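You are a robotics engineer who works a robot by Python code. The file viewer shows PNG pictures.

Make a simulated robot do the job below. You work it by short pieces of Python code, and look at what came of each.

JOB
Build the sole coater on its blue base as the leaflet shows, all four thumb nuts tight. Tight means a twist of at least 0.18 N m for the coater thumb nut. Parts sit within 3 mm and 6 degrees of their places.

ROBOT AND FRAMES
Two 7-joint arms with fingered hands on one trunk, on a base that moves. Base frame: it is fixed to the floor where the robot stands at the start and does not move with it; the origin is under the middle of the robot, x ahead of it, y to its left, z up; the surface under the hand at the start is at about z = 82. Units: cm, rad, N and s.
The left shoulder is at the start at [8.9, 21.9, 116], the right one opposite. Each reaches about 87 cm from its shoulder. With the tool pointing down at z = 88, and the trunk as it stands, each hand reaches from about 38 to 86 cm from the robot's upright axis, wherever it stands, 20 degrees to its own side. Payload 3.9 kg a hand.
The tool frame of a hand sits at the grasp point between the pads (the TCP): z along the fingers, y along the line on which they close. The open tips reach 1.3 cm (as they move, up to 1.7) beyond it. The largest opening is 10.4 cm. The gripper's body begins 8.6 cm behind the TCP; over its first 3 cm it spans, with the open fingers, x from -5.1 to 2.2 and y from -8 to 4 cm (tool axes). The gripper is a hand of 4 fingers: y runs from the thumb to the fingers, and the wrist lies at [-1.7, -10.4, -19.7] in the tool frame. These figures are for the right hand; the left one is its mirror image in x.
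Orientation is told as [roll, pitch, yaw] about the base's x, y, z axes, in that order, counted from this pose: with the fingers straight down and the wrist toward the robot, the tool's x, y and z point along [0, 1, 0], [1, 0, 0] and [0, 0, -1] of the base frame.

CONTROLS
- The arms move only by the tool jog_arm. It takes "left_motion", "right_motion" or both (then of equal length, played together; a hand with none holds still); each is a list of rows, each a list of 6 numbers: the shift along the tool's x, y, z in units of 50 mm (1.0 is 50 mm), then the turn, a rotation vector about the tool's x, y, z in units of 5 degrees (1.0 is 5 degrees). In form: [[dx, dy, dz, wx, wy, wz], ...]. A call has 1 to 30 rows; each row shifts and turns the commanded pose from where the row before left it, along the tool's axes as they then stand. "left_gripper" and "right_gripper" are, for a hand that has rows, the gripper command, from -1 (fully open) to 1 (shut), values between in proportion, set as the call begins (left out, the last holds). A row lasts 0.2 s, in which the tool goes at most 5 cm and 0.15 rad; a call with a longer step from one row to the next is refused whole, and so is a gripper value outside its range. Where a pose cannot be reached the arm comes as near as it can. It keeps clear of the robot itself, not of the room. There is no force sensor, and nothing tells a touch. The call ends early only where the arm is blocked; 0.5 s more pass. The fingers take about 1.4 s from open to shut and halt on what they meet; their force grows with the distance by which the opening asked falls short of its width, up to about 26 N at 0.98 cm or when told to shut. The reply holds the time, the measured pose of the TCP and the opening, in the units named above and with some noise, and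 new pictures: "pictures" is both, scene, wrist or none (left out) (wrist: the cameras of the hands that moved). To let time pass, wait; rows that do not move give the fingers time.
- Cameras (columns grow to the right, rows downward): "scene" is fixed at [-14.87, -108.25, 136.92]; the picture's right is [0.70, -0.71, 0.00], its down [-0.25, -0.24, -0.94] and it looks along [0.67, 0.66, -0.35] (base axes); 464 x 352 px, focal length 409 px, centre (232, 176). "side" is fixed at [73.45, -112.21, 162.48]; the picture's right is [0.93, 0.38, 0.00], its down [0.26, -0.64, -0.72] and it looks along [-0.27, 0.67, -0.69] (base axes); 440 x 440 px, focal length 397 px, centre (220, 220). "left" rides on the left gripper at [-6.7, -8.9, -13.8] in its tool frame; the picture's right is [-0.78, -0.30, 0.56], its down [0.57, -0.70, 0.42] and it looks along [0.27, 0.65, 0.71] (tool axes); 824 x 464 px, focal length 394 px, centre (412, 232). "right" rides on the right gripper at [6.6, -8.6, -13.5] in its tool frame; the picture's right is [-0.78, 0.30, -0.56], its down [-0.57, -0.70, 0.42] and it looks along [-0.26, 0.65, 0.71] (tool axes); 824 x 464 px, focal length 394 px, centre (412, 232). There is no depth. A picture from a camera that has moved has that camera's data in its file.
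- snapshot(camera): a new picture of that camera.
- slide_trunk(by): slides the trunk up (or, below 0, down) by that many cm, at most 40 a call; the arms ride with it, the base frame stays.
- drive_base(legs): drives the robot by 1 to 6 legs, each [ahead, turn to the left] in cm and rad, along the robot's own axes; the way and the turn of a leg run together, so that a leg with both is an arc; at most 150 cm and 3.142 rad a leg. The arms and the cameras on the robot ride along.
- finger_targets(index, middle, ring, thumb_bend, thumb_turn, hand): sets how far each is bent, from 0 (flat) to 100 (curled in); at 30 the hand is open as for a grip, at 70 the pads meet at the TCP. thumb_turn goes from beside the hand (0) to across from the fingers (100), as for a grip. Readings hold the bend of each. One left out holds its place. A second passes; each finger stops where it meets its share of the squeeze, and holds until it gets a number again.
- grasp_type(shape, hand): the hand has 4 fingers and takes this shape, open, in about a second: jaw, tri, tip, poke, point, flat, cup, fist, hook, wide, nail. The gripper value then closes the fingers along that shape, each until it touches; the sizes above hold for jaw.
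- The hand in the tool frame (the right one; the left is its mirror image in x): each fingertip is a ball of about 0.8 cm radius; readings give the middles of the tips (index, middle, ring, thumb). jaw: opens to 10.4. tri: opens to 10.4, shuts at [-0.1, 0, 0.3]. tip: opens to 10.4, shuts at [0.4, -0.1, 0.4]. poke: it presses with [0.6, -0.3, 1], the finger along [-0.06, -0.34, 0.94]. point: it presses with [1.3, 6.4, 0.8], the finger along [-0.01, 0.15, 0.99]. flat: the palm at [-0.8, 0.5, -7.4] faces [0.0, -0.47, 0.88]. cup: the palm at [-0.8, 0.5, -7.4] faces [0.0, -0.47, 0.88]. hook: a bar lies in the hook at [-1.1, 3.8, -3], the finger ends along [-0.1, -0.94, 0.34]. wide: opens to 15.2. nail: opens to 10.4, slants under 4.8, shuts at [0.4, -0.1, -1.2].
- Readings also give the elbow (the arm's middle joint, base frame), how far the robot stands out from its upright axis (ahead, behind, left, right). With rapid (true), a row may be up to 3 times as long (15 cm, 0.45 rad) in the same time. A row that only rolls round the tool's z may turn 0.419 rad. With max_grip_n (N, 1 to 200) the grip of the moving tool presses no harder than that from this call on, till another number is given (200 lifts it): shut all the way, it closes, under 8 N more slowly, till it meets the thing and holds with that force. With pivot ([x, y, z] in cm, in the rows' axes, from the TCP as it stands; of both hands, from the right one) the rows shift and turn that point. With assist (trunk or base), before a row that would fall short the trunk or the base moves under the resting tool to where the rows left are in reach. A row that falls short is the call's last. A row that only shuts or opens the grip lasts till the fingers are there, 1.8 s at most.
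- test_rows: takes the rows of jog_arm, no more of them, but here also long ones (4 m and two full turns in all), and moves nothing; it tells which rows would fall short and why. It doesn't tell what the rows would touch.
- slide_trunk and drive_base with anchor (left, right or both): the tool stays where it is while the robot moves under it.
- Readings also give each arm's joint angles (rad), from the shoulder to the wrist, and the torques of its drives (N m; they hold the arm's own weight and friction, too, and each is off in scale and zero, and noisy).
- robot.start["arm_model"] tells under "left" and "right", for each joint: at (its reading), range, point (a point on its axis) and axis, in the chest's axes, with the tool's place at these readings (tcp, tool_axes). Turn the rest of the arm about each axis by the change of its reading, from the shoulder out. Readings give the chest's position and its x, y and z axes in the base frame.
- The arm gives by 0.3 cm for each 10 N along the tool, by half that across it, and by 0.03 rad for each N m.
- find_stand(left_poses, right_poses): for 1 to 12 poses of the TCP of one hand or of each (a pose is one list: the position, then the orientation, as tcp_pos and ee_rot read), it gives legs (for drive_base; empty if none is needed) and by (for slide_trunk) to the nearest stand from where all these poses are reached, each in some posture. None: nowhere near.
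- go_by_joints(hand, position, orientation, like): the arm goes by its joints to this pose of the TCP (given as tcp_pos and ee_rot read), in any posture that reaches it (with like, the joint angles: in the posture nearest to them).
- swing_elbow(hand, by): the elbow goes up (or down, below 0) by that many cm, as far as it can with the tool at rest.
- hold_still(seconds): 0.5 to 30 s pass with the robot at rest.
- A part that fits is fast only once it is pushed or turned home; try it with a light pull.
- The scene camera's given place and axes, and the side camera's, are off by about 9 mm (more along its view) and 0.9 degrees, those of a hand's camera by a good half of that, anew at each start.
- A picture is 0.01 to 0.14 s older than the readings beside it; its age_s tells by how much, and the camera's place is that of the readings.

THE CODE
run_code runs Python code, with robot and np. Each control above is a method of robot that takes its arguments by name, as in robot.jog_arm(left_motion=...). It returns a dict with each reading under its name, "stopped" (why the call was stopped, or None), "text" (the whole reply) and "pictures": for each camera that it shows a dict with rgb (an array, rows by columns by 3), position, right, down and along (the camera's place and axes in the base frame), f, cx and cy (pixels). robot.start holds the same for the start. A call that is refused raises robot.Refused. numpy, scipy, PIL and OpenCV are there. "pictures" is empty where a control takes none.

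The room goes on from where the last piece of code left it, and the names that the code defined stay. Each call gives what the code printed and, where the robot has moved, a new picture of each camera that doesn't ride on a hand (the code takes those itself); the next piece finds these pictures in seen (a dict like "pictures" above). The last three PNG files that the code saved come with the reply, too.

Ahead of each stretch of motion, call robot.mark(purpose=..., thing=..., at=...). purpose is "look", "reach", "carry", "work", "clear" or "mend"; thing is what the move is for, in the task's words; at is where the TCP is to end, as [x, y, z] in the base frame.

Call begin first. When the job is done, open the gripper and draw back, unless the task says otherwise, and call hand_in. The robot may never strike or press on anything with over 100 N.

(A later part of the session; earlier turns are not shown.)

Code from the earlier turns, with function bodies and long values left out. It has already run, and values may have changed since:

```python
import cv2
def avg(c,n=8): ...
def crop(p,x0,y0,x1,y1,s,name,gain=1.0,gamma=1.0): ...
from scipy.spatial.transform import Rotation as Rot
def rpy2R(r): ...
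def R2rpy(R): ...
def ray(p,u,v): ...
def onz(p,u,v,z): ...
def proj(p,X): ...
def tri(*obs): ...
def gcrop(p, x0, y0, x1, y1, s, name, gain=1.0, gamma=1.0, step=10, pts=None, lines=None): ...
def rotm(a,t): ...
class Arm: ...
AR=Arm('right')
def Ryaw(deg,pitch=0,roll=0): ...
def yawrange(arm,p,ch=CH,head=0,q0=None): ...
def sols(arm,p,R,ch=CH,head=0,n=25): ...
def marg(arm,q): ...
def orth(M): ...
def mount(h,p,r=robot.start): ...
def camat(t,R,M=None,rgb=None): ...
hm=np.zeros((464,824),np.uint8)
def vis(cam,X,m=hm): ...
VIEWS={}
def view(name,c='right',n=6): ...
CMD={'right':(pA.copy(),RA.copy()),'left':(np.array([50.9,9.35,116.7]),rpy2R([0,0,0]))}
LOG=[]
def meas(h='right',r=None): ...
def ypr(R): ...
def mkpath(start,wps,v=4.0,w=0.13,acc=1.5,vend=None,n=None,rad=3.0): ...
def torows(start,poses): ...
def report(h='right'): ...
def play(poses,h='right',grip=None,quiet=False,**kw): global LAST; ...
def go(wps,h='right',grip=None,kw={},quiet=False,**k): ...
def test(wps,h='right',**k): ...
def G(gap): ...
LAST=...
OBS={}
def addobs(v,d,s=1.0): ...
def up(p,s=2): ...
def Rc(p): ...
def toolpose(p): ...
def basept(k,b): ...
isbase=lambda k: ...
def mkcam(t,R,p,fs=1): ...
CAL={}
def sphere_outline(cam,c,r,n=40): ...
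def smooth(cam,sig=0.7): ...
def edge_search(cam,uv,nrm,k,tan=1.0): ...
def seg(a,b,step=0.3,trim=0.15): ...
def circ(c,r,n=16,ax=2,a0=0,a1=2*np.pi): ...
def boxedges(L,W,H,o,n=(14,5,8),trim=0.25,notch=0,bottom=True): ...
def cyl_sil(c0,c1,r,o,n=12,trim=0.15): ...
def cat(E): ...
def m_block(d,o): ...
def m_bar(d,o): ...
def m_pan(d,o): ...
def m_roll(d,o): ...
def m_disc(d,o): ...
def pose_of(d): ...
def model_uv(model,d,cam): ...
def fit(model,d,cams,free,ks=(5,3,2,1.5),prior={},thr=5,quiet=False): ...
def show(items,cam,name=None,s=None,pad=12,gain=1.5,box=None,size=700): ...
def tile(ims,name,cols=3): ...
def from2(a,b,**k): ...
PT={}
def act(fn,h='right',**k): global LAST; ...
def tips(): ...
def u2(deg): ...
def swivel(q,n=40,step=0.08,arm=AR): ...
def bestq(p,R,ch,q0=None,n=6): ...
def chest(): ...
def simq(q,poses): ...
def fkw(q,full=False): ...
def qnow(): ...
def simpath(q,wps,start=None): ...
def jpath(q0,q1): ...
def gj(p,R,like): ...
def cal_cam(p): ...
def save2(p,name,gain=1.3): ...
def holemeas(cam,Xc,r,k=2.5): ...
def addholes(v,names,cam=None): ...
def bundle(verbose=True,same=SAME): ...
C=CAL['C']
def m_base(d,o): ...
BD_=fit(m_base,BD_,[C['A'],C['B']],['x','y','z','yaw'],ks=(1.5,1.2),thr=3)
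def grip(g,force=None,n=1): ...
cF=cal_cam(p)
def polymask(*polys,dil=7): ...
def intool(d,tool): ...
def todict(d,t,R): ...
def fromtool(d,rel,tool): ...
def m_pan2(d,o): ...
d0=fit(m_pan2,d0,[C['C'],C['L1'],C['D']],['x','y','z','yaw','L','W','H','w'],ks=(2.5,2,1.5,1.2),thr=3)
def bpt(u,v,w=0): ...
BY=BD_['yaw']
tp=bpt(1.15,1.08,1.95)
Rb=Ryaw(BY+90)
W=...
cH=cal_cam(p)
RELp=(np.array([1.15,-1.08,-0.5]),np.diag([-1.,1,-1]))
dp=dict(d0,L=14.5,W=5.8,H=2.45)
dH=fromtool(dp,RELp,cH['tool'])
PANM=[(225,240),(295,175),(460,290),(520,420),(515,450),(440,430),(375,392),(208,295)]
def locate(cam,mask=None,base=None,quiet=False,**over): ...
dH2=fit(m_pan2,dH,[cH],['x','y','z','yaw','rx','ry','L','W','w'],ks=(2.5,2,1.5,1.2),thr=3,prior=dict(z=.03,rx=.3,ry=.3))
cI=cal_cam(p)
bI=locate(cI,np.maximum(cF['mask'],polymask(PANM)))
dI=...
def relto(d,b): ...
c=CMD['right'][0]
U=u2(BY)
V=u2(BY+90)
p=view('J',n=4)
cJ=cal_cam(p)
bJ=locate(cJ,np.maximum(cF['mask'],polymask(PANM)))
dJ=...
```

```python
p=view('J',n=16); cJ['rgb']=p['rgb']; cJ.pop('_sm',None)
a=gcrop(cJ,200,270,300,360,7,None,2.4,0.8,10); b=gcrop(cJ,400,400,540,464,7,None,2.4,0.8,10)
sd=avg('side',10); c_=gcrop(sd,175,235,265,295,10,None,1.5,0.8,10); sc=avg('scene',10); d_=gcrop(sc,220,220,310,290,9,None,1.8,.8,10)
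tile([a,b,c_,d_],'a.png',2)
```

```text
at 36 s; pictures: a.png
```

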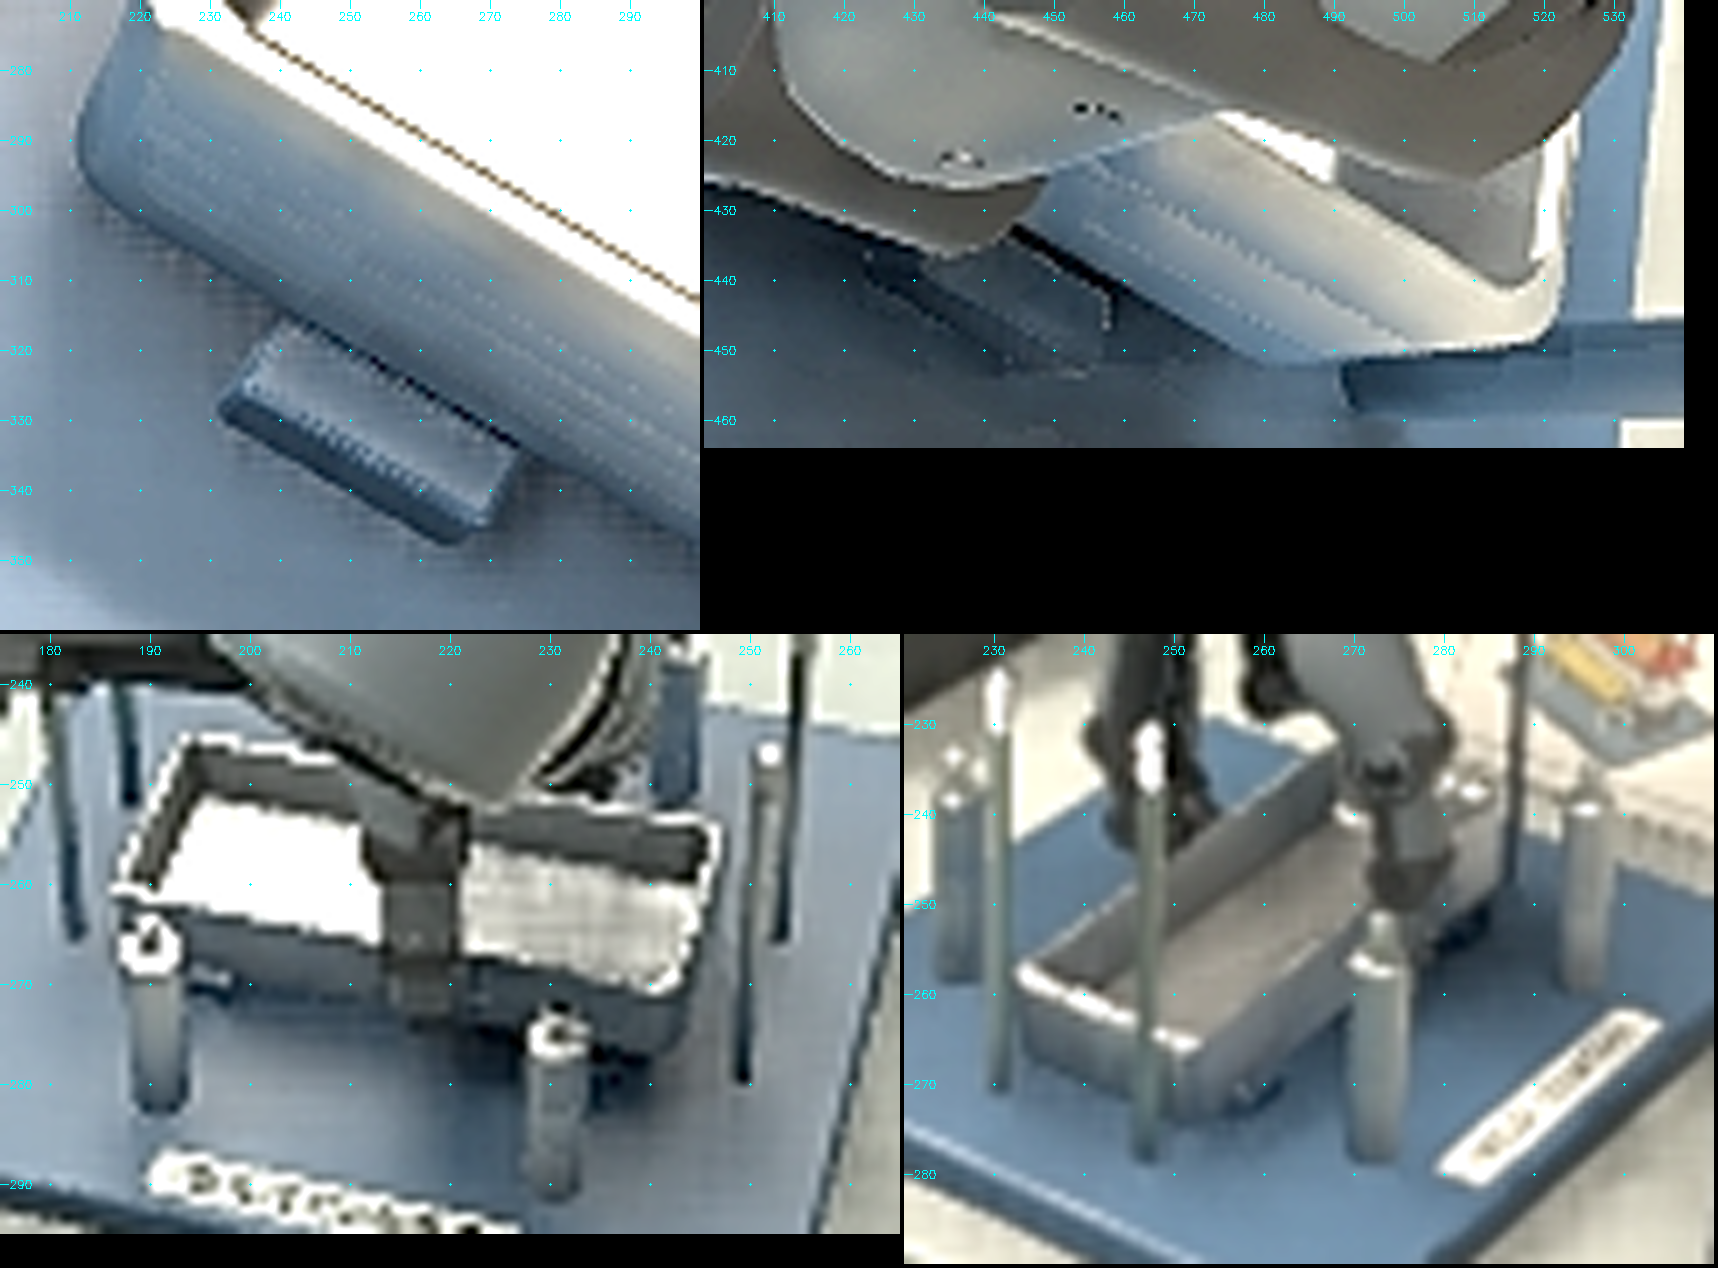

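```python
def fixcam(name,p=None,n=8):
    c=dict(CAL['C'][name]); c.pop('_sm',None); c['rgb']=(avg(name,n) if p is None else p)['rgb']; return c
cs_=fixcam('side',sd);cc_=fixcam('scene',sc)
e=fit(m_pan2,dJ,[cJ],['x','y','z','yaw','rx','ry','W','H','L','w'],ks=(2,1.5,1.2),thr=2,prior=dict(z=.1,H=.1)); print(relto(e,bJ))
tile([show([(m_pan2,dJ),(m_base,BD_)],cs_,box=(175,235,265,295),s=10),show([(m_pan2,dJ),(m_base,BD_)],cc_,box=(220,220,310,290),s=10,gain=1.8)],'a.png',1)
a=gcrop(VIEWS['B'],120,325,160,370,14,None,2.2,0.8,5);b=gcrop(VIEWS['B'],220,330,255,370,14,None,2.2,0.8,5);c_=gcrop(VIEWS['B'],150,190,185,230,14,None,2.2,0.8,5)
tile([a,b,c_],'b.png')
print(LAST['right_joint torques'],LAST['right_fingertips'])
```

```text
x=49.31(0.04) y=-52.52(0.07) z=86.55(0.10) yaw=6.15(0.14) rx=0.18(0.65) ry=-3.40(0.35) W=5.82(0.05) H=2.29(0.04) L=14.53(0.11) w=0.32(0.02) n [76] rms 0.16
(array([-0.124, -0.014,  3.026]), array([ 0.059, -3.259, -0.753]))
[7.1, 13.84, 6.6, 2.08, 0.13, 0.39, 0.0] [[0.94, 2.36, 0.37], [-1.09, 2.31, 0.35], [-2.99, -0.36, -6.42], [0.02, -4.53, 0.29]]
at 36 s; pictures: a.png, b.png
```

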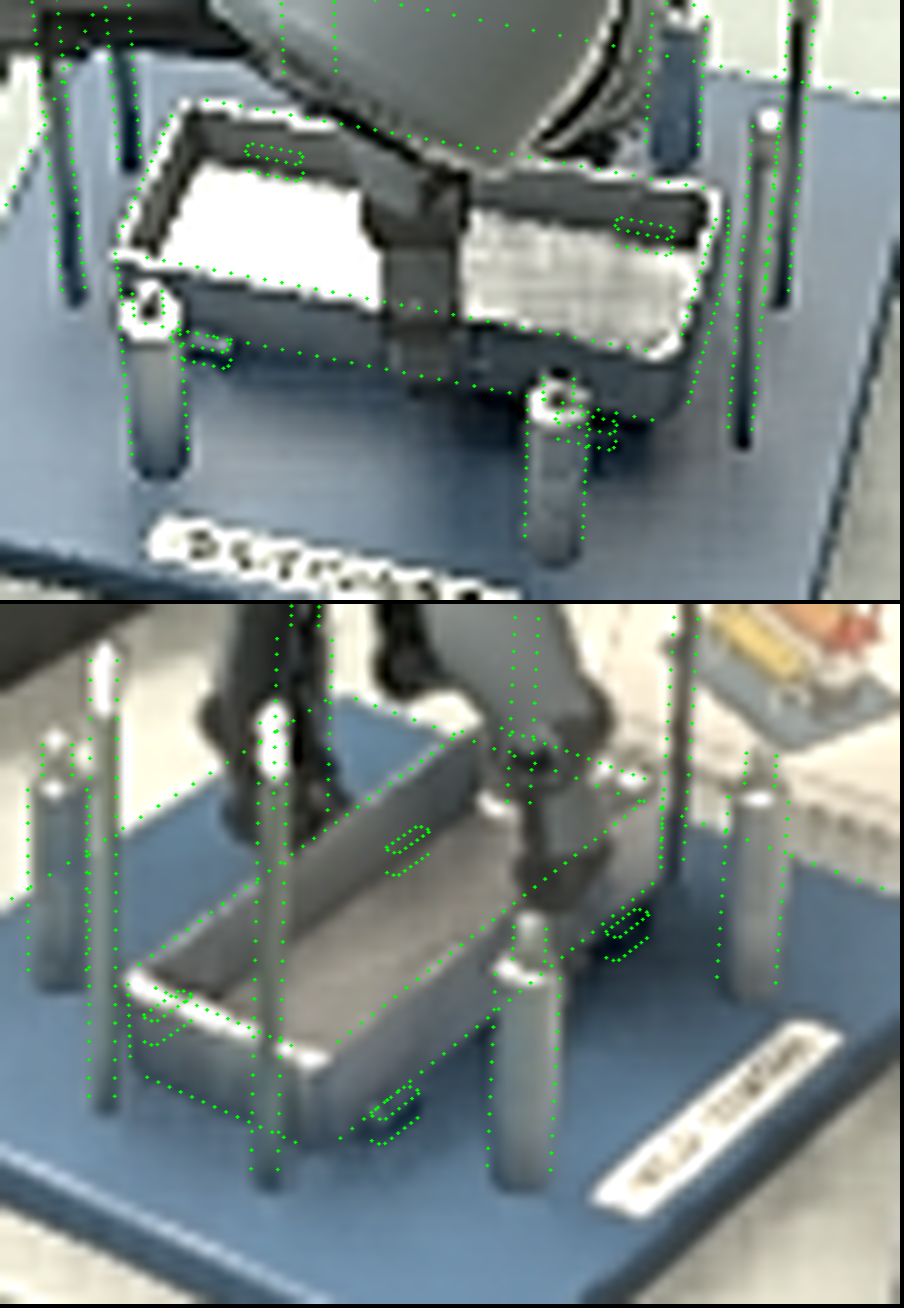

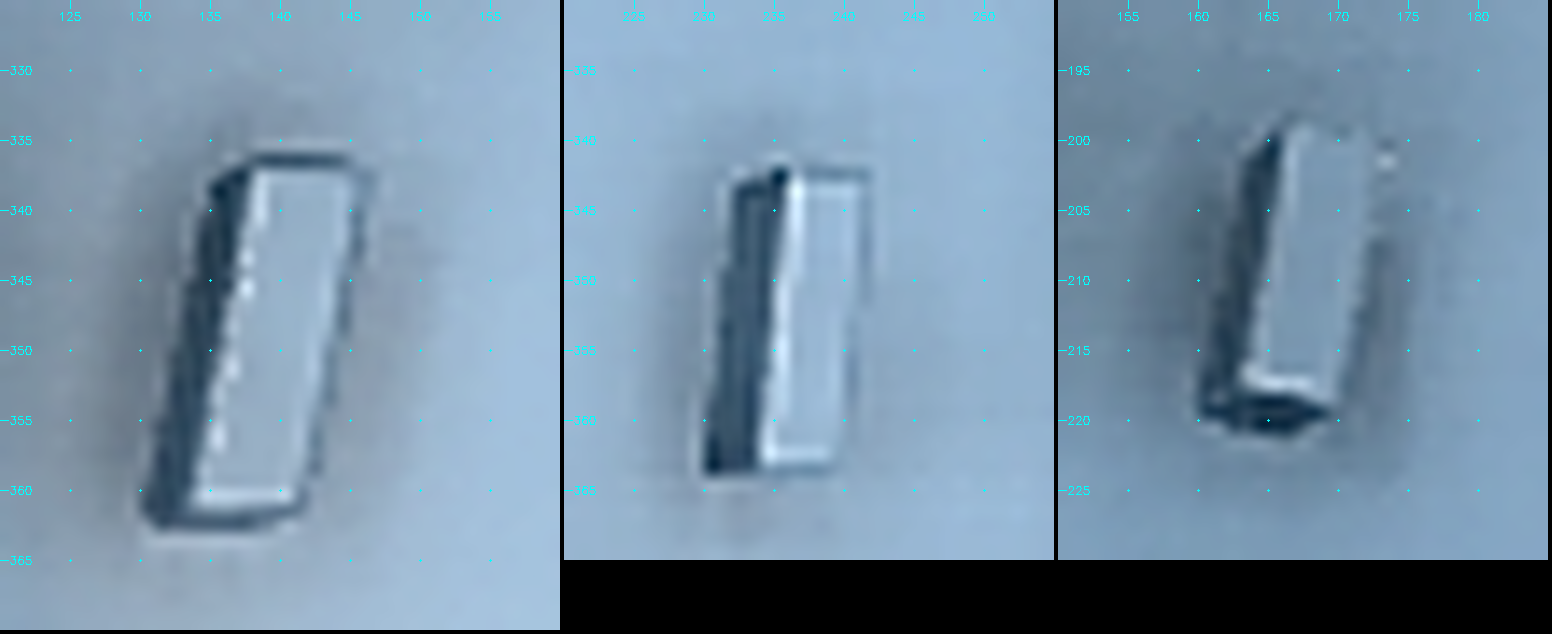

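```python
def jac(q):
    ch,Rh=chest(); t,R,Pj,A=AR.fk(q,True); return np.r_[Rh@np.cross(A,t-Pj).T/100,Rh@A.T]
def wrench(r1,r0):
    J=jac(np.array(r1['right_joint angles'])); dt=np.array(r1['right_joint torques'])-r0['right_joint torques']
    w=1/np.array([.3,.3,.2,.2,.05,.05,.05]); f=np.linalg.lstsq(J.T*w[:,None],-dt*w,rcond=None)[0]; return f,dt
f,dt=wrench(LOG[-1][1],LOG[-2][1]); print(f,dt)
J=jac(qnow()); tc=meas()[0]
for v in(3,-3):
    r_=(bpt(5,v,.6)-tc)/100; g=-J.T@np.r_[[0,0,1],np.cross(r_,[0,0,1])]; s=g@dt/(g@g); print(v,s,(g*s).round(2))
# orientation from pictures alone
for c_,b_ in((cI,bI),(cJ,bJ)):
    t,R=pose_of(b_); print(R.T@(c_['tool'][0]-t),np.degrees(Rot.from_matrix(R.T@c_['tool'][1]@Ryaw(90).T).as_rotvec()))
```

```text
[-5.027  2.188  9.76  -0.815 -0.96  -0.411] [-1.68 -3.55 -2.48 -0.51 -0.07  0.41 -0.12]
3 7.389597147300381 [-2.52 -2.8  -2.36 -0.57 -0.54  0.16  0.1 ]
-3 7.189280575447523 [-2.41 -3.15 -2.23 -0.55 -0.12  0.02  0.1 ]
[1.141 1.073 3.392] [-0.207  0.173 -0.213]
[1.003 1.047 2.538] [-0.509 -0.02  -0.244]
at 36 s; pictures: none, as the robot has not moved
```

```python
robot.mark(purpose="mend",thing="pan",at=tp.tolist())
c=CMD['right'][0]; Rb2=Ryaw(BY+90.6)
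go([(c+0.04*V+[0,0,.7],Ryaw(BY+90.3)),(c+0.06*V+0.03*U+[0,0,.7],Rb2),(c+0.06*V+0.03*U+[0,0,0],Rb2)],v=0.4)
print(LAST['right_joint torques'])
p=view('K',n=6); cK=cal_cam(p); cK['mask']=cF['mask']
bK=locate(cK,np.maximum(cF['mask'],polymask(PANM)))
dK=fit(m_pan2,fromtool(e,intool(dI,cI['tool']),cK['tool']),[cK],['x','y','z','yaw','rx','ry'],ks=(2,1.5,1.2),thr=3,prior=dict(z=.05,rx=.5,ry=.5))
print(relto(dK,bK))
show([(m_pan2,dK),(m_base,bK)],cK,'a.png',box=(100,120,600,464),s=3,gain=1.5)
```

```text
t=37.2 right tcp [ 50.46 -51.25  85.54] ypr [97.1 -0.1  0.3] err [ 0.08 -0.07 -0.  ] rerr [ 0.08  0.3  -0.47] gap 4.98 stop None q [ 0.13  1.3  -0.11  1.05  1.93 -1.69 -1.91] ch 120.62
[9.56, 16.01, 7.86, 1.77, 0.03, 0.1, 0.09]
x=49.52(0.00) y=-52.46(0.00) z=83.45(0.01) yaw=6.85(0.01) rx=0.17(0.04) ry=-0.10(0.02) n [231] rms 0.22
x=49.60(0.00) y=-52.36(0.01) z=85.95(0.01) yaw=6.78(0.09) rx=-0.19(0.15) ry=-0.71(0.17) n [81] rms 0.22
(array([0.098, 0.101, 2.497]), array([-0.362, -0.61 , -0.07 ]))
at 37 s; pictures: scene, side, a.png
```

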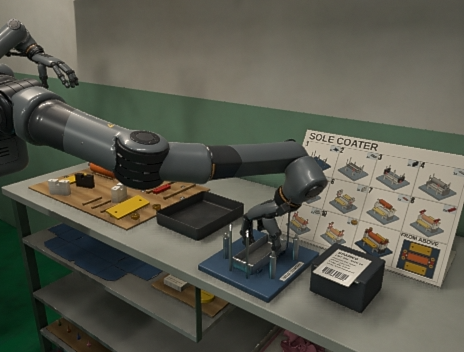

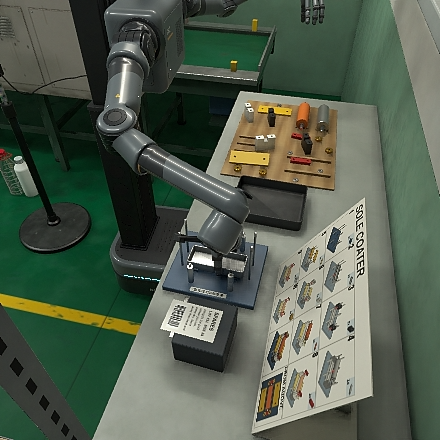

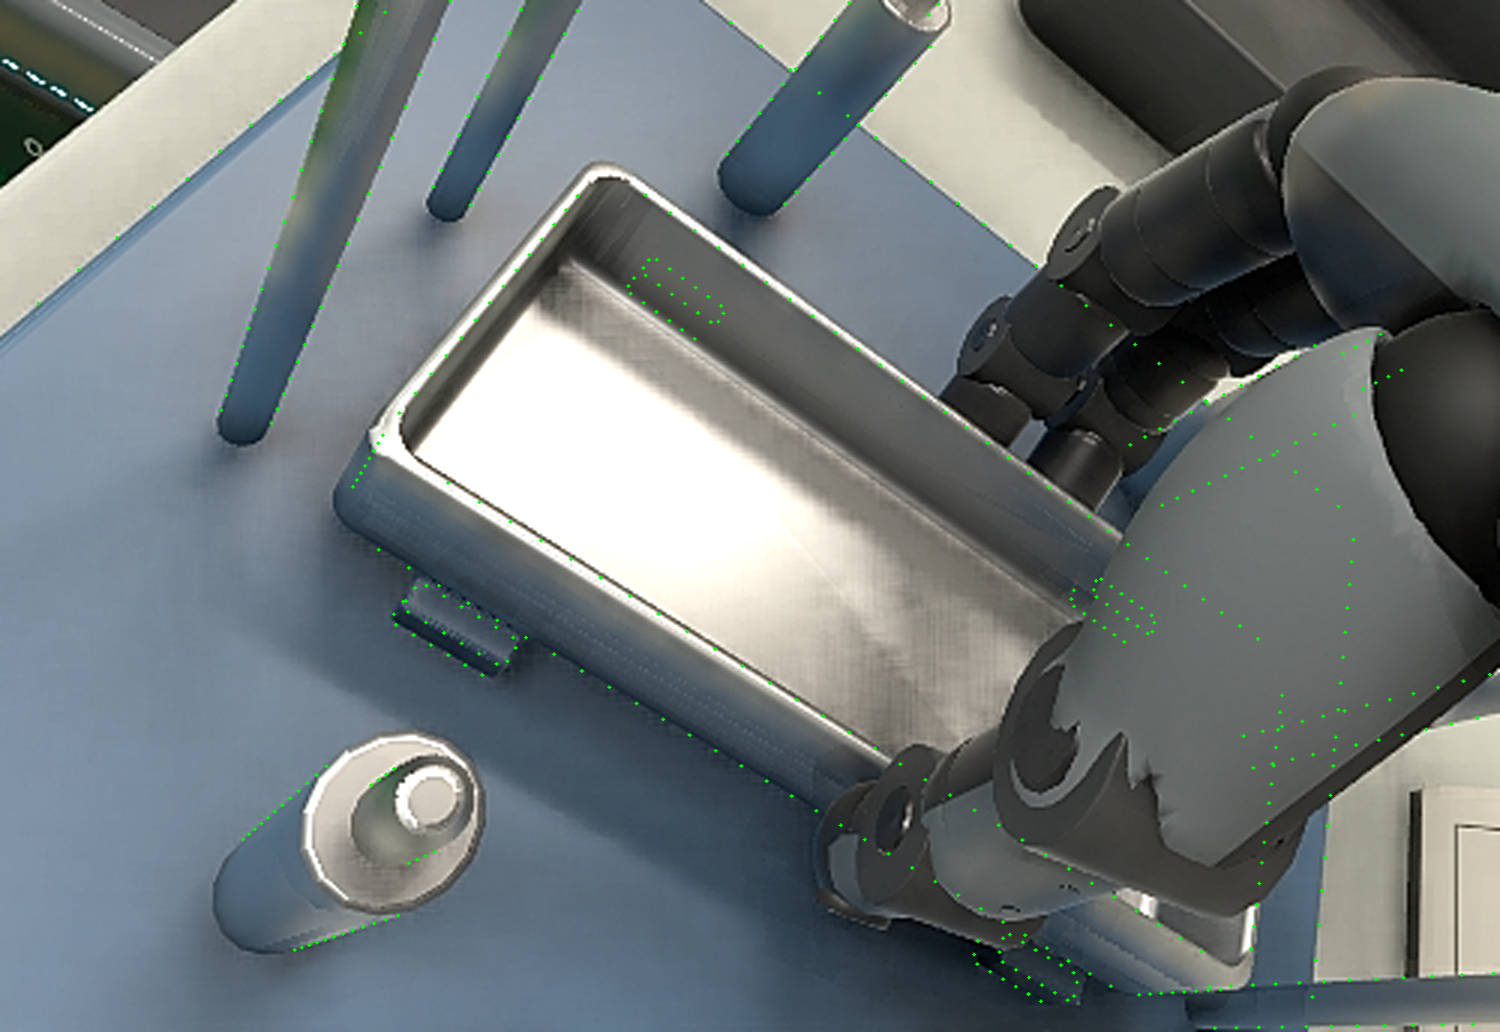

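```python
c=CMD['right'][0]
d=PT['k1'][1]; kc=np.array([d['x'],d['y'],0]); Rk=Ryaw(d['yaw']-90)
W=[((c[0],c[1],99),Rb2,2.5),((54,-38,100),Ryaw(80)),(kc+[0,0,93],Rk)]
print(simpath(qnow(),W+[(kc+[0,0,86.5],Rk)],CMD['right'])[0])
robot.mark(purpose="clear",thing="pan",at=[c[0],c[1],99])
grip(G(8.4))
p=view('K2',n=4); cK2=cal_cam(p); cK2['mask']=cF['mask']
bK=locate(cK2,np.maximum(cF['mask'],polymask(PANM)))
dK2=fit(m_pan2,dict(dK,rx=0,ry=0),[cK2],['x','y','z','yaw'],ks=(3,2,1.5,1.2),thr=3,prior=dict(z=.05)); print(relto(dK2,bK))
show([(m_pan2,dK2),(m_base,bK)],cK2,'a.png',box=(100,120,600,464),s=2,gain=1.5)
```

```text
err 0.000 marg 0.22 q2max 1.69 q6max -0.83 end [ 0.72  0.66 -1.03  1.81  0.43 -1.19  0.98] elb [ 35. -29. 104.]
t=38.9 right tcp [ 50.39 -51.25  85.68] ypr [97.1  0.   0.2] err [ 0.01 -0.07  0.14] rerr [-0.02  0.17 -0.47] gap 8.74 stop None q [ 0.13  1.3  -0.11  1.06  1.93 -1.69 -1.91] ch 120.62
 tips [[1.04, 4.76, 0.41], [-1.07, 5.01, 0.42], [-3.01, -0.65, -5.41], [-0.04, -5.15, 0.31]] [38.0, 38.0, 95.0, 36.0, 98.0]
x=49.44(0.00) y=-52.53(0.00) z=83.60(0.01) yaw=6.90(0.01) rx=0.17(0.03) ry=-0.17(0.02) n [227] rms 0.21
x=49.53(0.00) y=-52.42(0.01) z=86.00(0.01) yaw=6.78(0.06) n [76] rms 0.22
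(array([0.107, 0.103, 2.402]), array([-0.173,  0.17 , -0.123]))
at 39 s; pictures: scene, side, a.png
```

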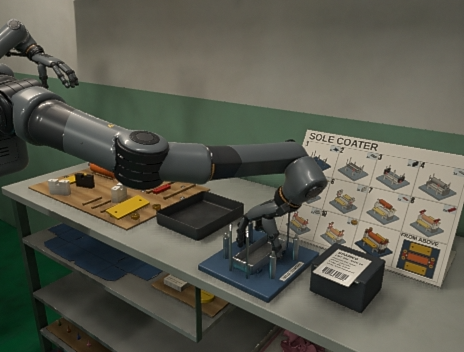

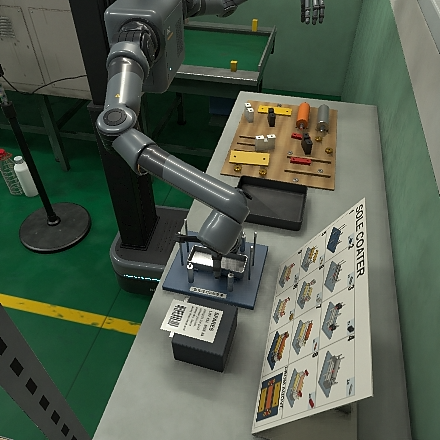

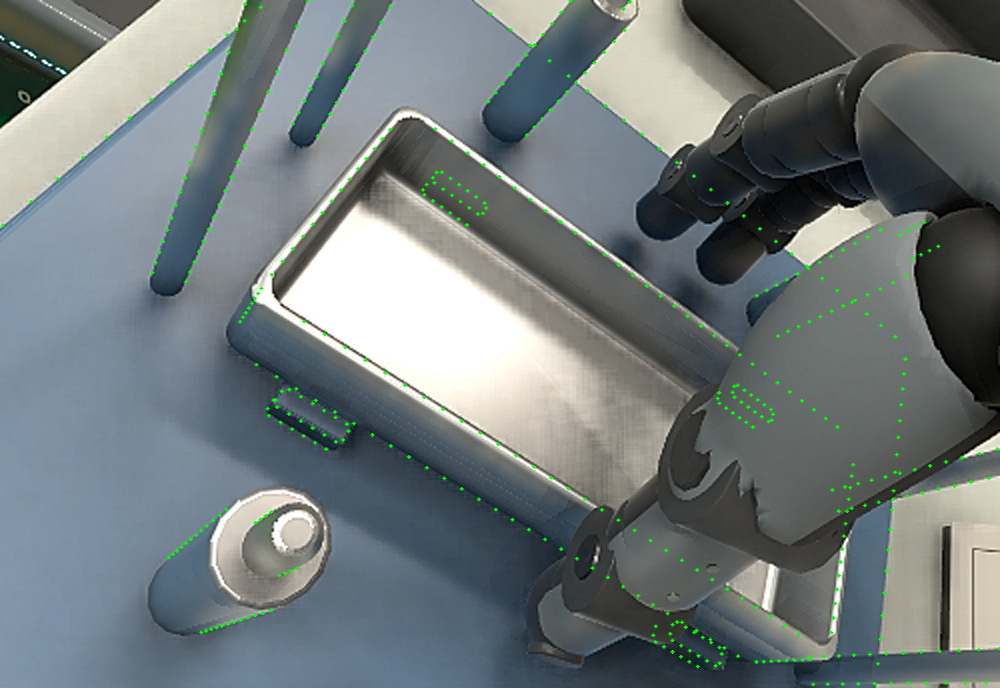

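```python
robot.mark(purpose="reach",thing="black block",at=(kc+[0,0,86.6]).tolist())
go(W)
act('grasp_type',shape='jaw',hand='right')
p=view('M',n=6); cM=cal_cam(p); cM['mask']=cv2.dilate(hm,np.ones((9,9)))
show([PT[k] for k in PT if k!='pan'],cM,'a.png',box=(0,0,824,464),s=2,gain=1.3)
```

```text
t=44.0 right tcp [58.48  8.97 93.  ] ypr [26.8  0.2 -0.1] err [0.08 0.06 0.  ] rerr [-0.21  0.15 -0.16] gap 8.5 stop None q [ 0.79  0.68 -0.94  1.91  0.53 -1.33  0.95] ch 120.5
at 45 s; pictures: scene, side, a.png
```

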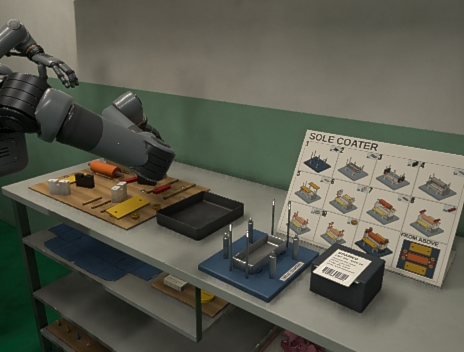

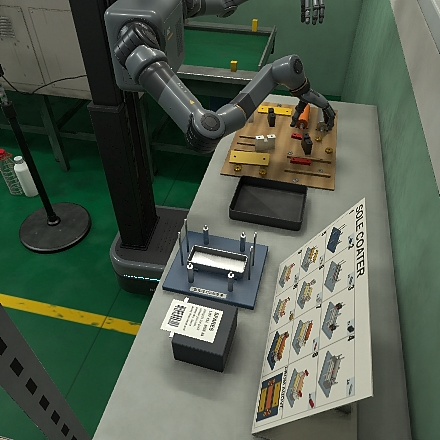

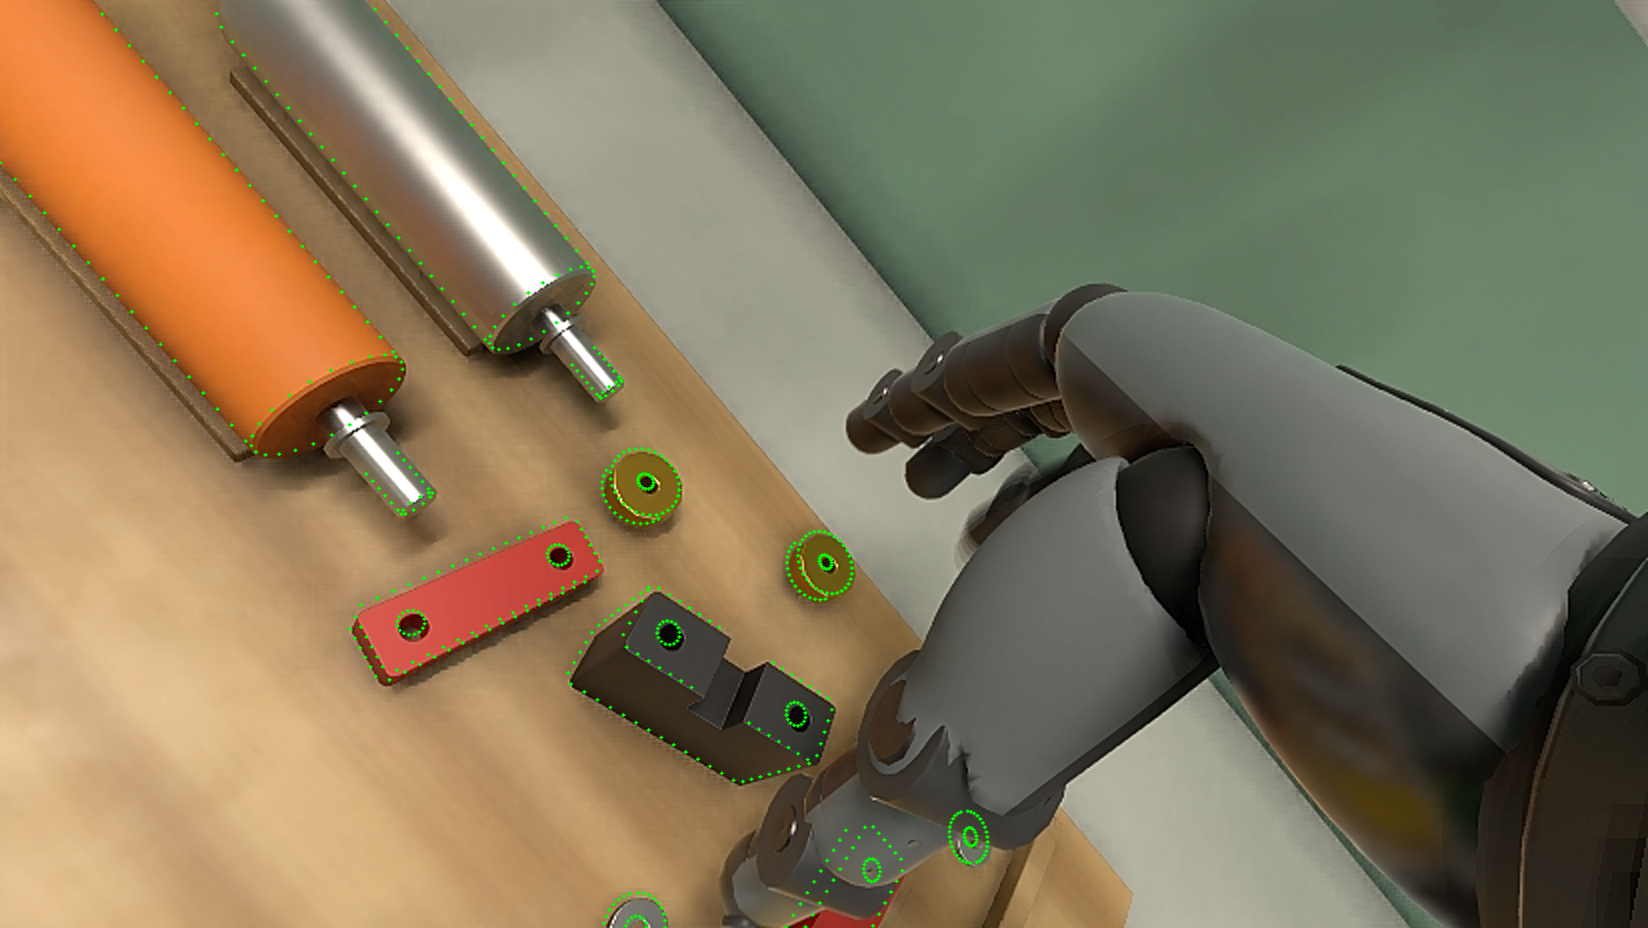

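```python
addholes('M',['k1a','k1b','r2a','r2b','n3','n4'])
addholes('E',['h2a','h2b','y2a','r2a'])
def addbase(v,cam,mask):
    c=dict(cam); c['mask']=mask; b=dict(BD_,rx=0,ry=0)
    b=fit(m_base,b,[c],['x','y','z','yaw','rx','ry'],ks=(3,2,1.5,1.2),thr=3,prior=dict(x=.5,y=.5,z=.5,yaw=1,rx=1,ry=1))
    t,R=pose_of(b); loc=np.array([0,0,0,0,8.7,2.3,11.8,5,6.6,6.6,5.5,11.48,9.99])
    for k in ['s1t','s2t','s3t','s4t','s1b','s2b','s3b','s4b','p1s','p2s','p3s','p4s','p1b','p2b','p3b','p4b']:
        uv=proj(cam,t+R@basept(k,loc))
        if 0<uv[0]<824 and 0<uv[1]<464: OBS.setdefault(k,{})[v]=uv
        elif k in OBS: OBS[k].pop(v,None)
    return b
mk=np.maximum(cF['mask'],polymask(PANM))
addbase('H',cH,mk);addbase('I',cI,mk);addbase('B',C['B'],C['B']['mask'])
for k in('bB','bC','bD','p1t','p2t','p3t','p4t'): OBS[k].pop('B',None)
bundle()
```

```text
k1a [1.6 2.3] 0.6 0.14; k1b [1.5 2.3] 0.6 0.15; r2a [1.5 2.6] 0.9 0.13; r2b [1.4 2.2] 0.6 0.1; n3 [1.3 1. ] 0.0 0.12; n4 [1. 2.] 0.3 0.32; 
h2a [0.7 0.7] 0.4 0.14; h2b [0.6 0.6] 0.3 0.12; y2a [0.5 0.4] -0.0 0.08; r2a [0.7 0.6] 0.4 0.18; 
x=49.53(0.00) y=-52.44(0.01) z=83.73(0.02) yaw=7.00(0.02) rx=0.06(0.06) ry=-0.07(0.03) n [212] rms 0.21
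x=49.48(0.00) y=-52.39(0.00) z=83.58(0.01) yaw=6.96(0.01) rx=0.13(0.05) ry=-0.03(0.02) n [244] rms 0.20
x=49.46(0.00) y=-52.44(0.00) z=83.55(0.01) yaw=6.92(0.02) rx=-0.04(0.04) ry=0.11(0.03) n [460] rms 0.20
cost 96.62618955616918 348
R [ 0.998 -1.322 -0.872] [ 0.277  0.281 -0.398] sd [0.029 0.033 0.161] [0.055 0.044 0.051]
L [0.091 0.407 0.042] [ 0.065 -0.946 -0.209]
A [-0.05  0.05 -0.  ] [-0.01 -0.05 -0.01] rms 0.28 []
B [ 0.03 -0.04  0.07] [-0.05 -0.    0.03] rms 0.13 []
C [-0.02 -0.05 -0.02] [-0.04  0.    0.04] rms 0.16 []
D [ 0.03  0.02 -0.02] [ 0.01  0.   -0.01] rms 0.05 []
E [-0.03 -0.01  0.01] [0. 0. 0.] rms 0.02 []
H [-0.01  0.02 -0.09] [-0.01  0.01 -0.03] rms 0.07 []
I [ 0.02 -0.03  0.03] [-0.06 -0.02  0.01] rms 0.09 []
L0 [-0.04 -0.02 -0.01] [-0.02  0.03 -0.03] rms 0.22 []
L1 [ 0.04 -0.03  0.02] [-0.03 -0.03  0.04] rms 0.24 []
M [ 0.02  0.09 -0.  ] [ 0.02  0.   -0.02] rms 0.11 []
R0 [ 0.02 -0.    0.02] [ 0.01 -0.02 -0.01] rms 0.30 []
scene [-1.01  0.21 -0.51] [-0.18 -0.25  0.59] rms 0.51 [('bA', [-0.5, -1.3])]
side [ 0.8  -0.55 -0.05] [-0.14 -0.1  -0.34] rms 0.35 [('leafBL', [1.3, -0.3])]
{'x': (49.504, 0.028), 'y': (-52.419, 0.033), 'z': (83.582, 0.157), 'yaw': (0.12, 0.001), 'sdx': (8.721, 0.014), 'sdy': (2.305, 0.004), 'sh': (11.834, 0.023), 'pdx': (5.01, 0.008), 'pdy': (6.616, 0.011), 'ph': (6.688, 0.043), 'ps': (5.517, 0.017), 'hx': (11.395, 0.072), 'hy': (9.892, 0.068)}
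at 45 s; pictures: none, as the robot has not moved
```

```python
BD_.update(x=49.49,y=-52.42,z=83.58,yaw=6.92); BY=BD_['yaw'];U=u2(BY);V=u2(BY+90)
C=CAL['C']
for v in 'ABDM': C[v]['mask']=cv2.dilate(hm,np.ones((9,9)))
for k,(m,d) in PT.items(): d['z']+=0.03
m,d=PT['k1']; d=fit(m,d,[C['C'],C['L1'],C['M']],['x','y','z','yaw','L','W','H','r'],ks=(2,1.5,1.2)); PT['k1']=(m,d)
kc=np.array([d['x'],d['y'],d['z']-1.3]); Rk=Ryaw(d['yaw']-90)
go([(kc+[0,0,3],Rk,1.5),(kc,Rk,1.0)],grip=G(4.4),kw=dict(max_grip_n=10))
print(tips().tolist(),LAST['right_bend'])
p=view('N',n=4); cN=cal_cam(p); cL=cal_cam(view('L4','left',4))
tile([show([PT['k1']],cN,box=(280,200,560,464),s=3,gain=1.8),show([PT['k1']],cL,pad=35,gain=1.6)],'a.png',2)
```

```text
x=58.38(0.01) y=8.84(0.00) z=87.33(0.01) yaw=116.91(0.07) L=6.75(0.01) W=1.98(0.01) H=4.43(0.01) r=0.35(0.00) n [103, 105, 92] rms 0.20
t=48.7 right tcp [58.33  8.91 85.98] ypr [26.9  0.2 -0.1] err [-0.05  0.07 -0.05] rerr [-0.21  0.15  0.02] gap 4.35 stop None q [ 0.71  0.65 -1.02  1.81  0.42 -1.19  0.97] ch 120.61
[[0.91, 2.98, 0.44], [-1.16, 3.0, 0.33], [-3.22, 2.91, 0.11], [0.05, -3.09, 0.31]] [53.0, 53.0, 53.0, 54.0, 100.0]
at 49 s; pictures: scene, side, a.png
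```

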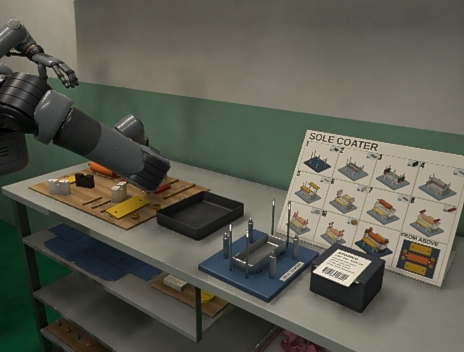

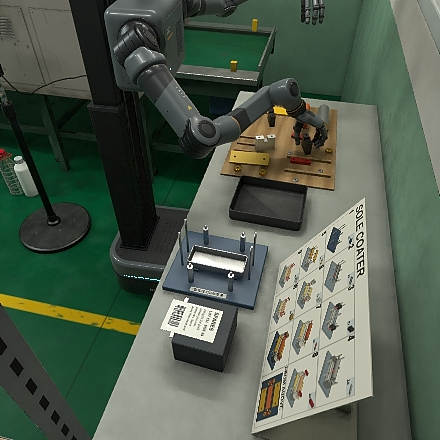

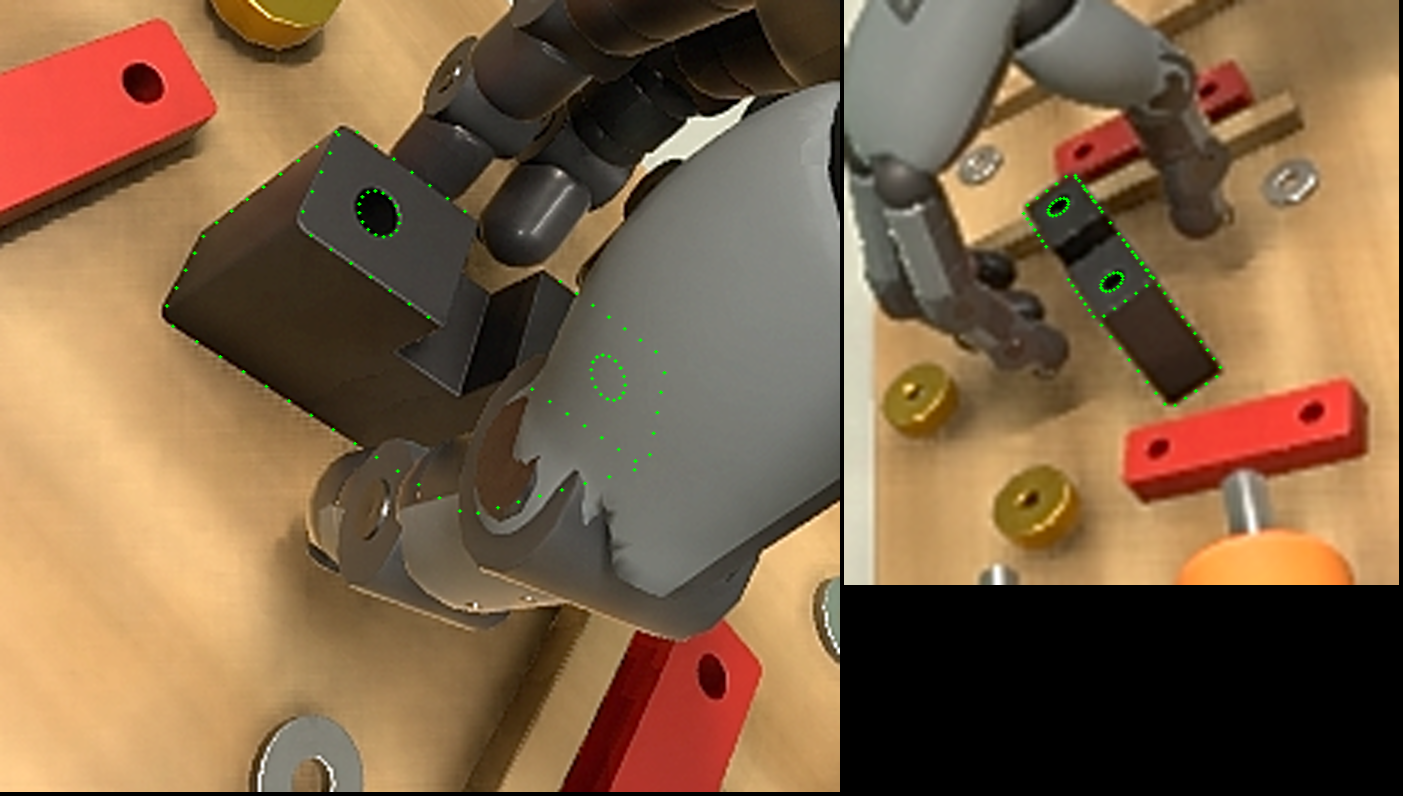

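```python
act('finger_targets',index=72,middle=72,thumb_bend=72,hand='right'); report(); print(tips().tolist(),LAST['right_bend'])
p=view('O',n=6); cO=cal_cam(p); cL=cal_cam(view('L5','left',6))
tile([show([PT['k1']],cO,box=(280,200,560,464),s=3,gain=1.8),show([PT['k1']],cL,pad=35,gain=1.6)],'a.png',2)
```

```text
t=50.0 right tcp [58.42  8.76 86.13] ypr [26.9  0.2 -0.1] err [ 0.04 -0.08  0.1 ] rerr [-0.21  0.15  0.02] gap 1.78 stop None q [ 0.71  0.65 -1.02  1.81  0.42 -1.19  0.97] ch 120.61
[[0.88, 2.22, 0.6], [-1.07, 2.12, 0.52], [-3.22, 2.91, 0.11], [0.39, -1.02, 0.25]] [57.0, 59.0, 53.0, 68.0, 100.0]
at 50 s; pictures: scene, side, a.png
```

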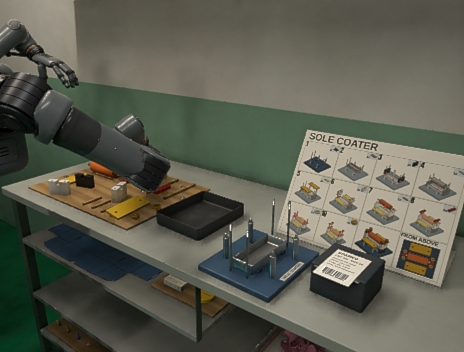

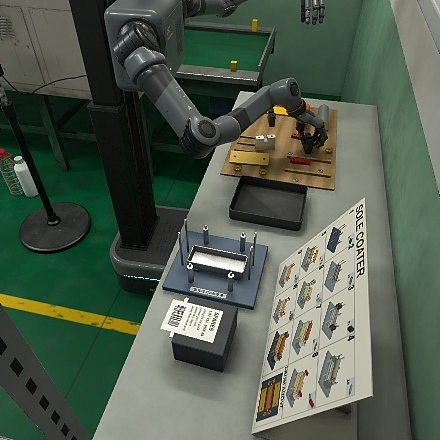

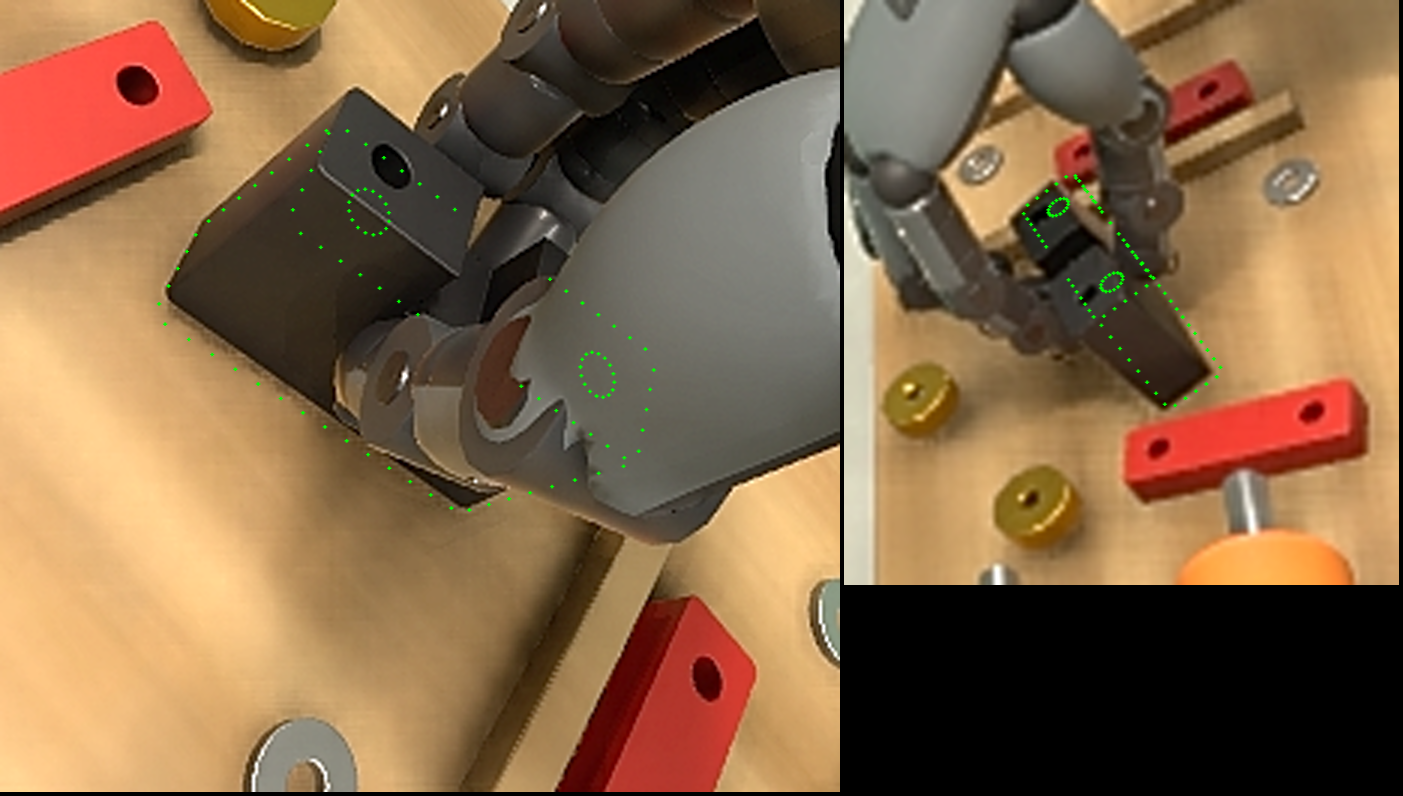

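```python
robot.mark(purpose="mend",thing="black block",at=kc.tolist())
grip(G(3.2))
p=view('O1',n=4); cO=cal_cam(p)
KM=[(385,310),(400,300),(440,290),(470,285),(500,240),(560,222),(824,222),(824,464),(640,464),(600,340),(520,410),(470,405),(440,410),(385,390)]
cO['mask']=polymask(KM); cL=cal_cam(view('L5','left',4))
d1=fit(m_block,PT['k1'][1],[cO,cL],['x','y','z','yaw'],ks=(5,3,2,1.5),prior=dict(z=.05))
print(intool(d1,cO['tool']))
tile([show([(m_block,d1)],cO,box=(280,200,560,464),s=3,gain=1.8),show([(m_block,d1)],cL,pad=35,gain=1.6)],'a.png',2)
```

```text
t=51.5 right tcp [58.43  8.83 85.88] ypr [26.9  0.2 -0.1] err [ 0.05 -0.01 -0.15] rerr [-0.21  0.15  0.02] gap 3.38 stop None q [ 0.71  0.65 -1.02  1.81  0.42 -1.18  0.97] ch 120.61
 tips [[0.93, 2.37, 0.35], [-1.12, 2.39, 0.35], [-3.19, 3.18, 0.15], [-0.01, -2.45, 0.29]] [57.0, 57.0, 51.0, 57.0, 100.0]
x=58.46(0.01) y=8.98(0.01) z=87.36(0.01) yaw=115.08(0.18) n [52, 105] rms 0.25
(array([ 0.104,  0.152, -1.446]), array([[ 1.   ,  0.031, -0.003],
       [ 0.031, -0.999, -0.004],
       [-0.003,  0.003, -1.   ]]))
at 51 s; pictures: scene, side, a.png
```

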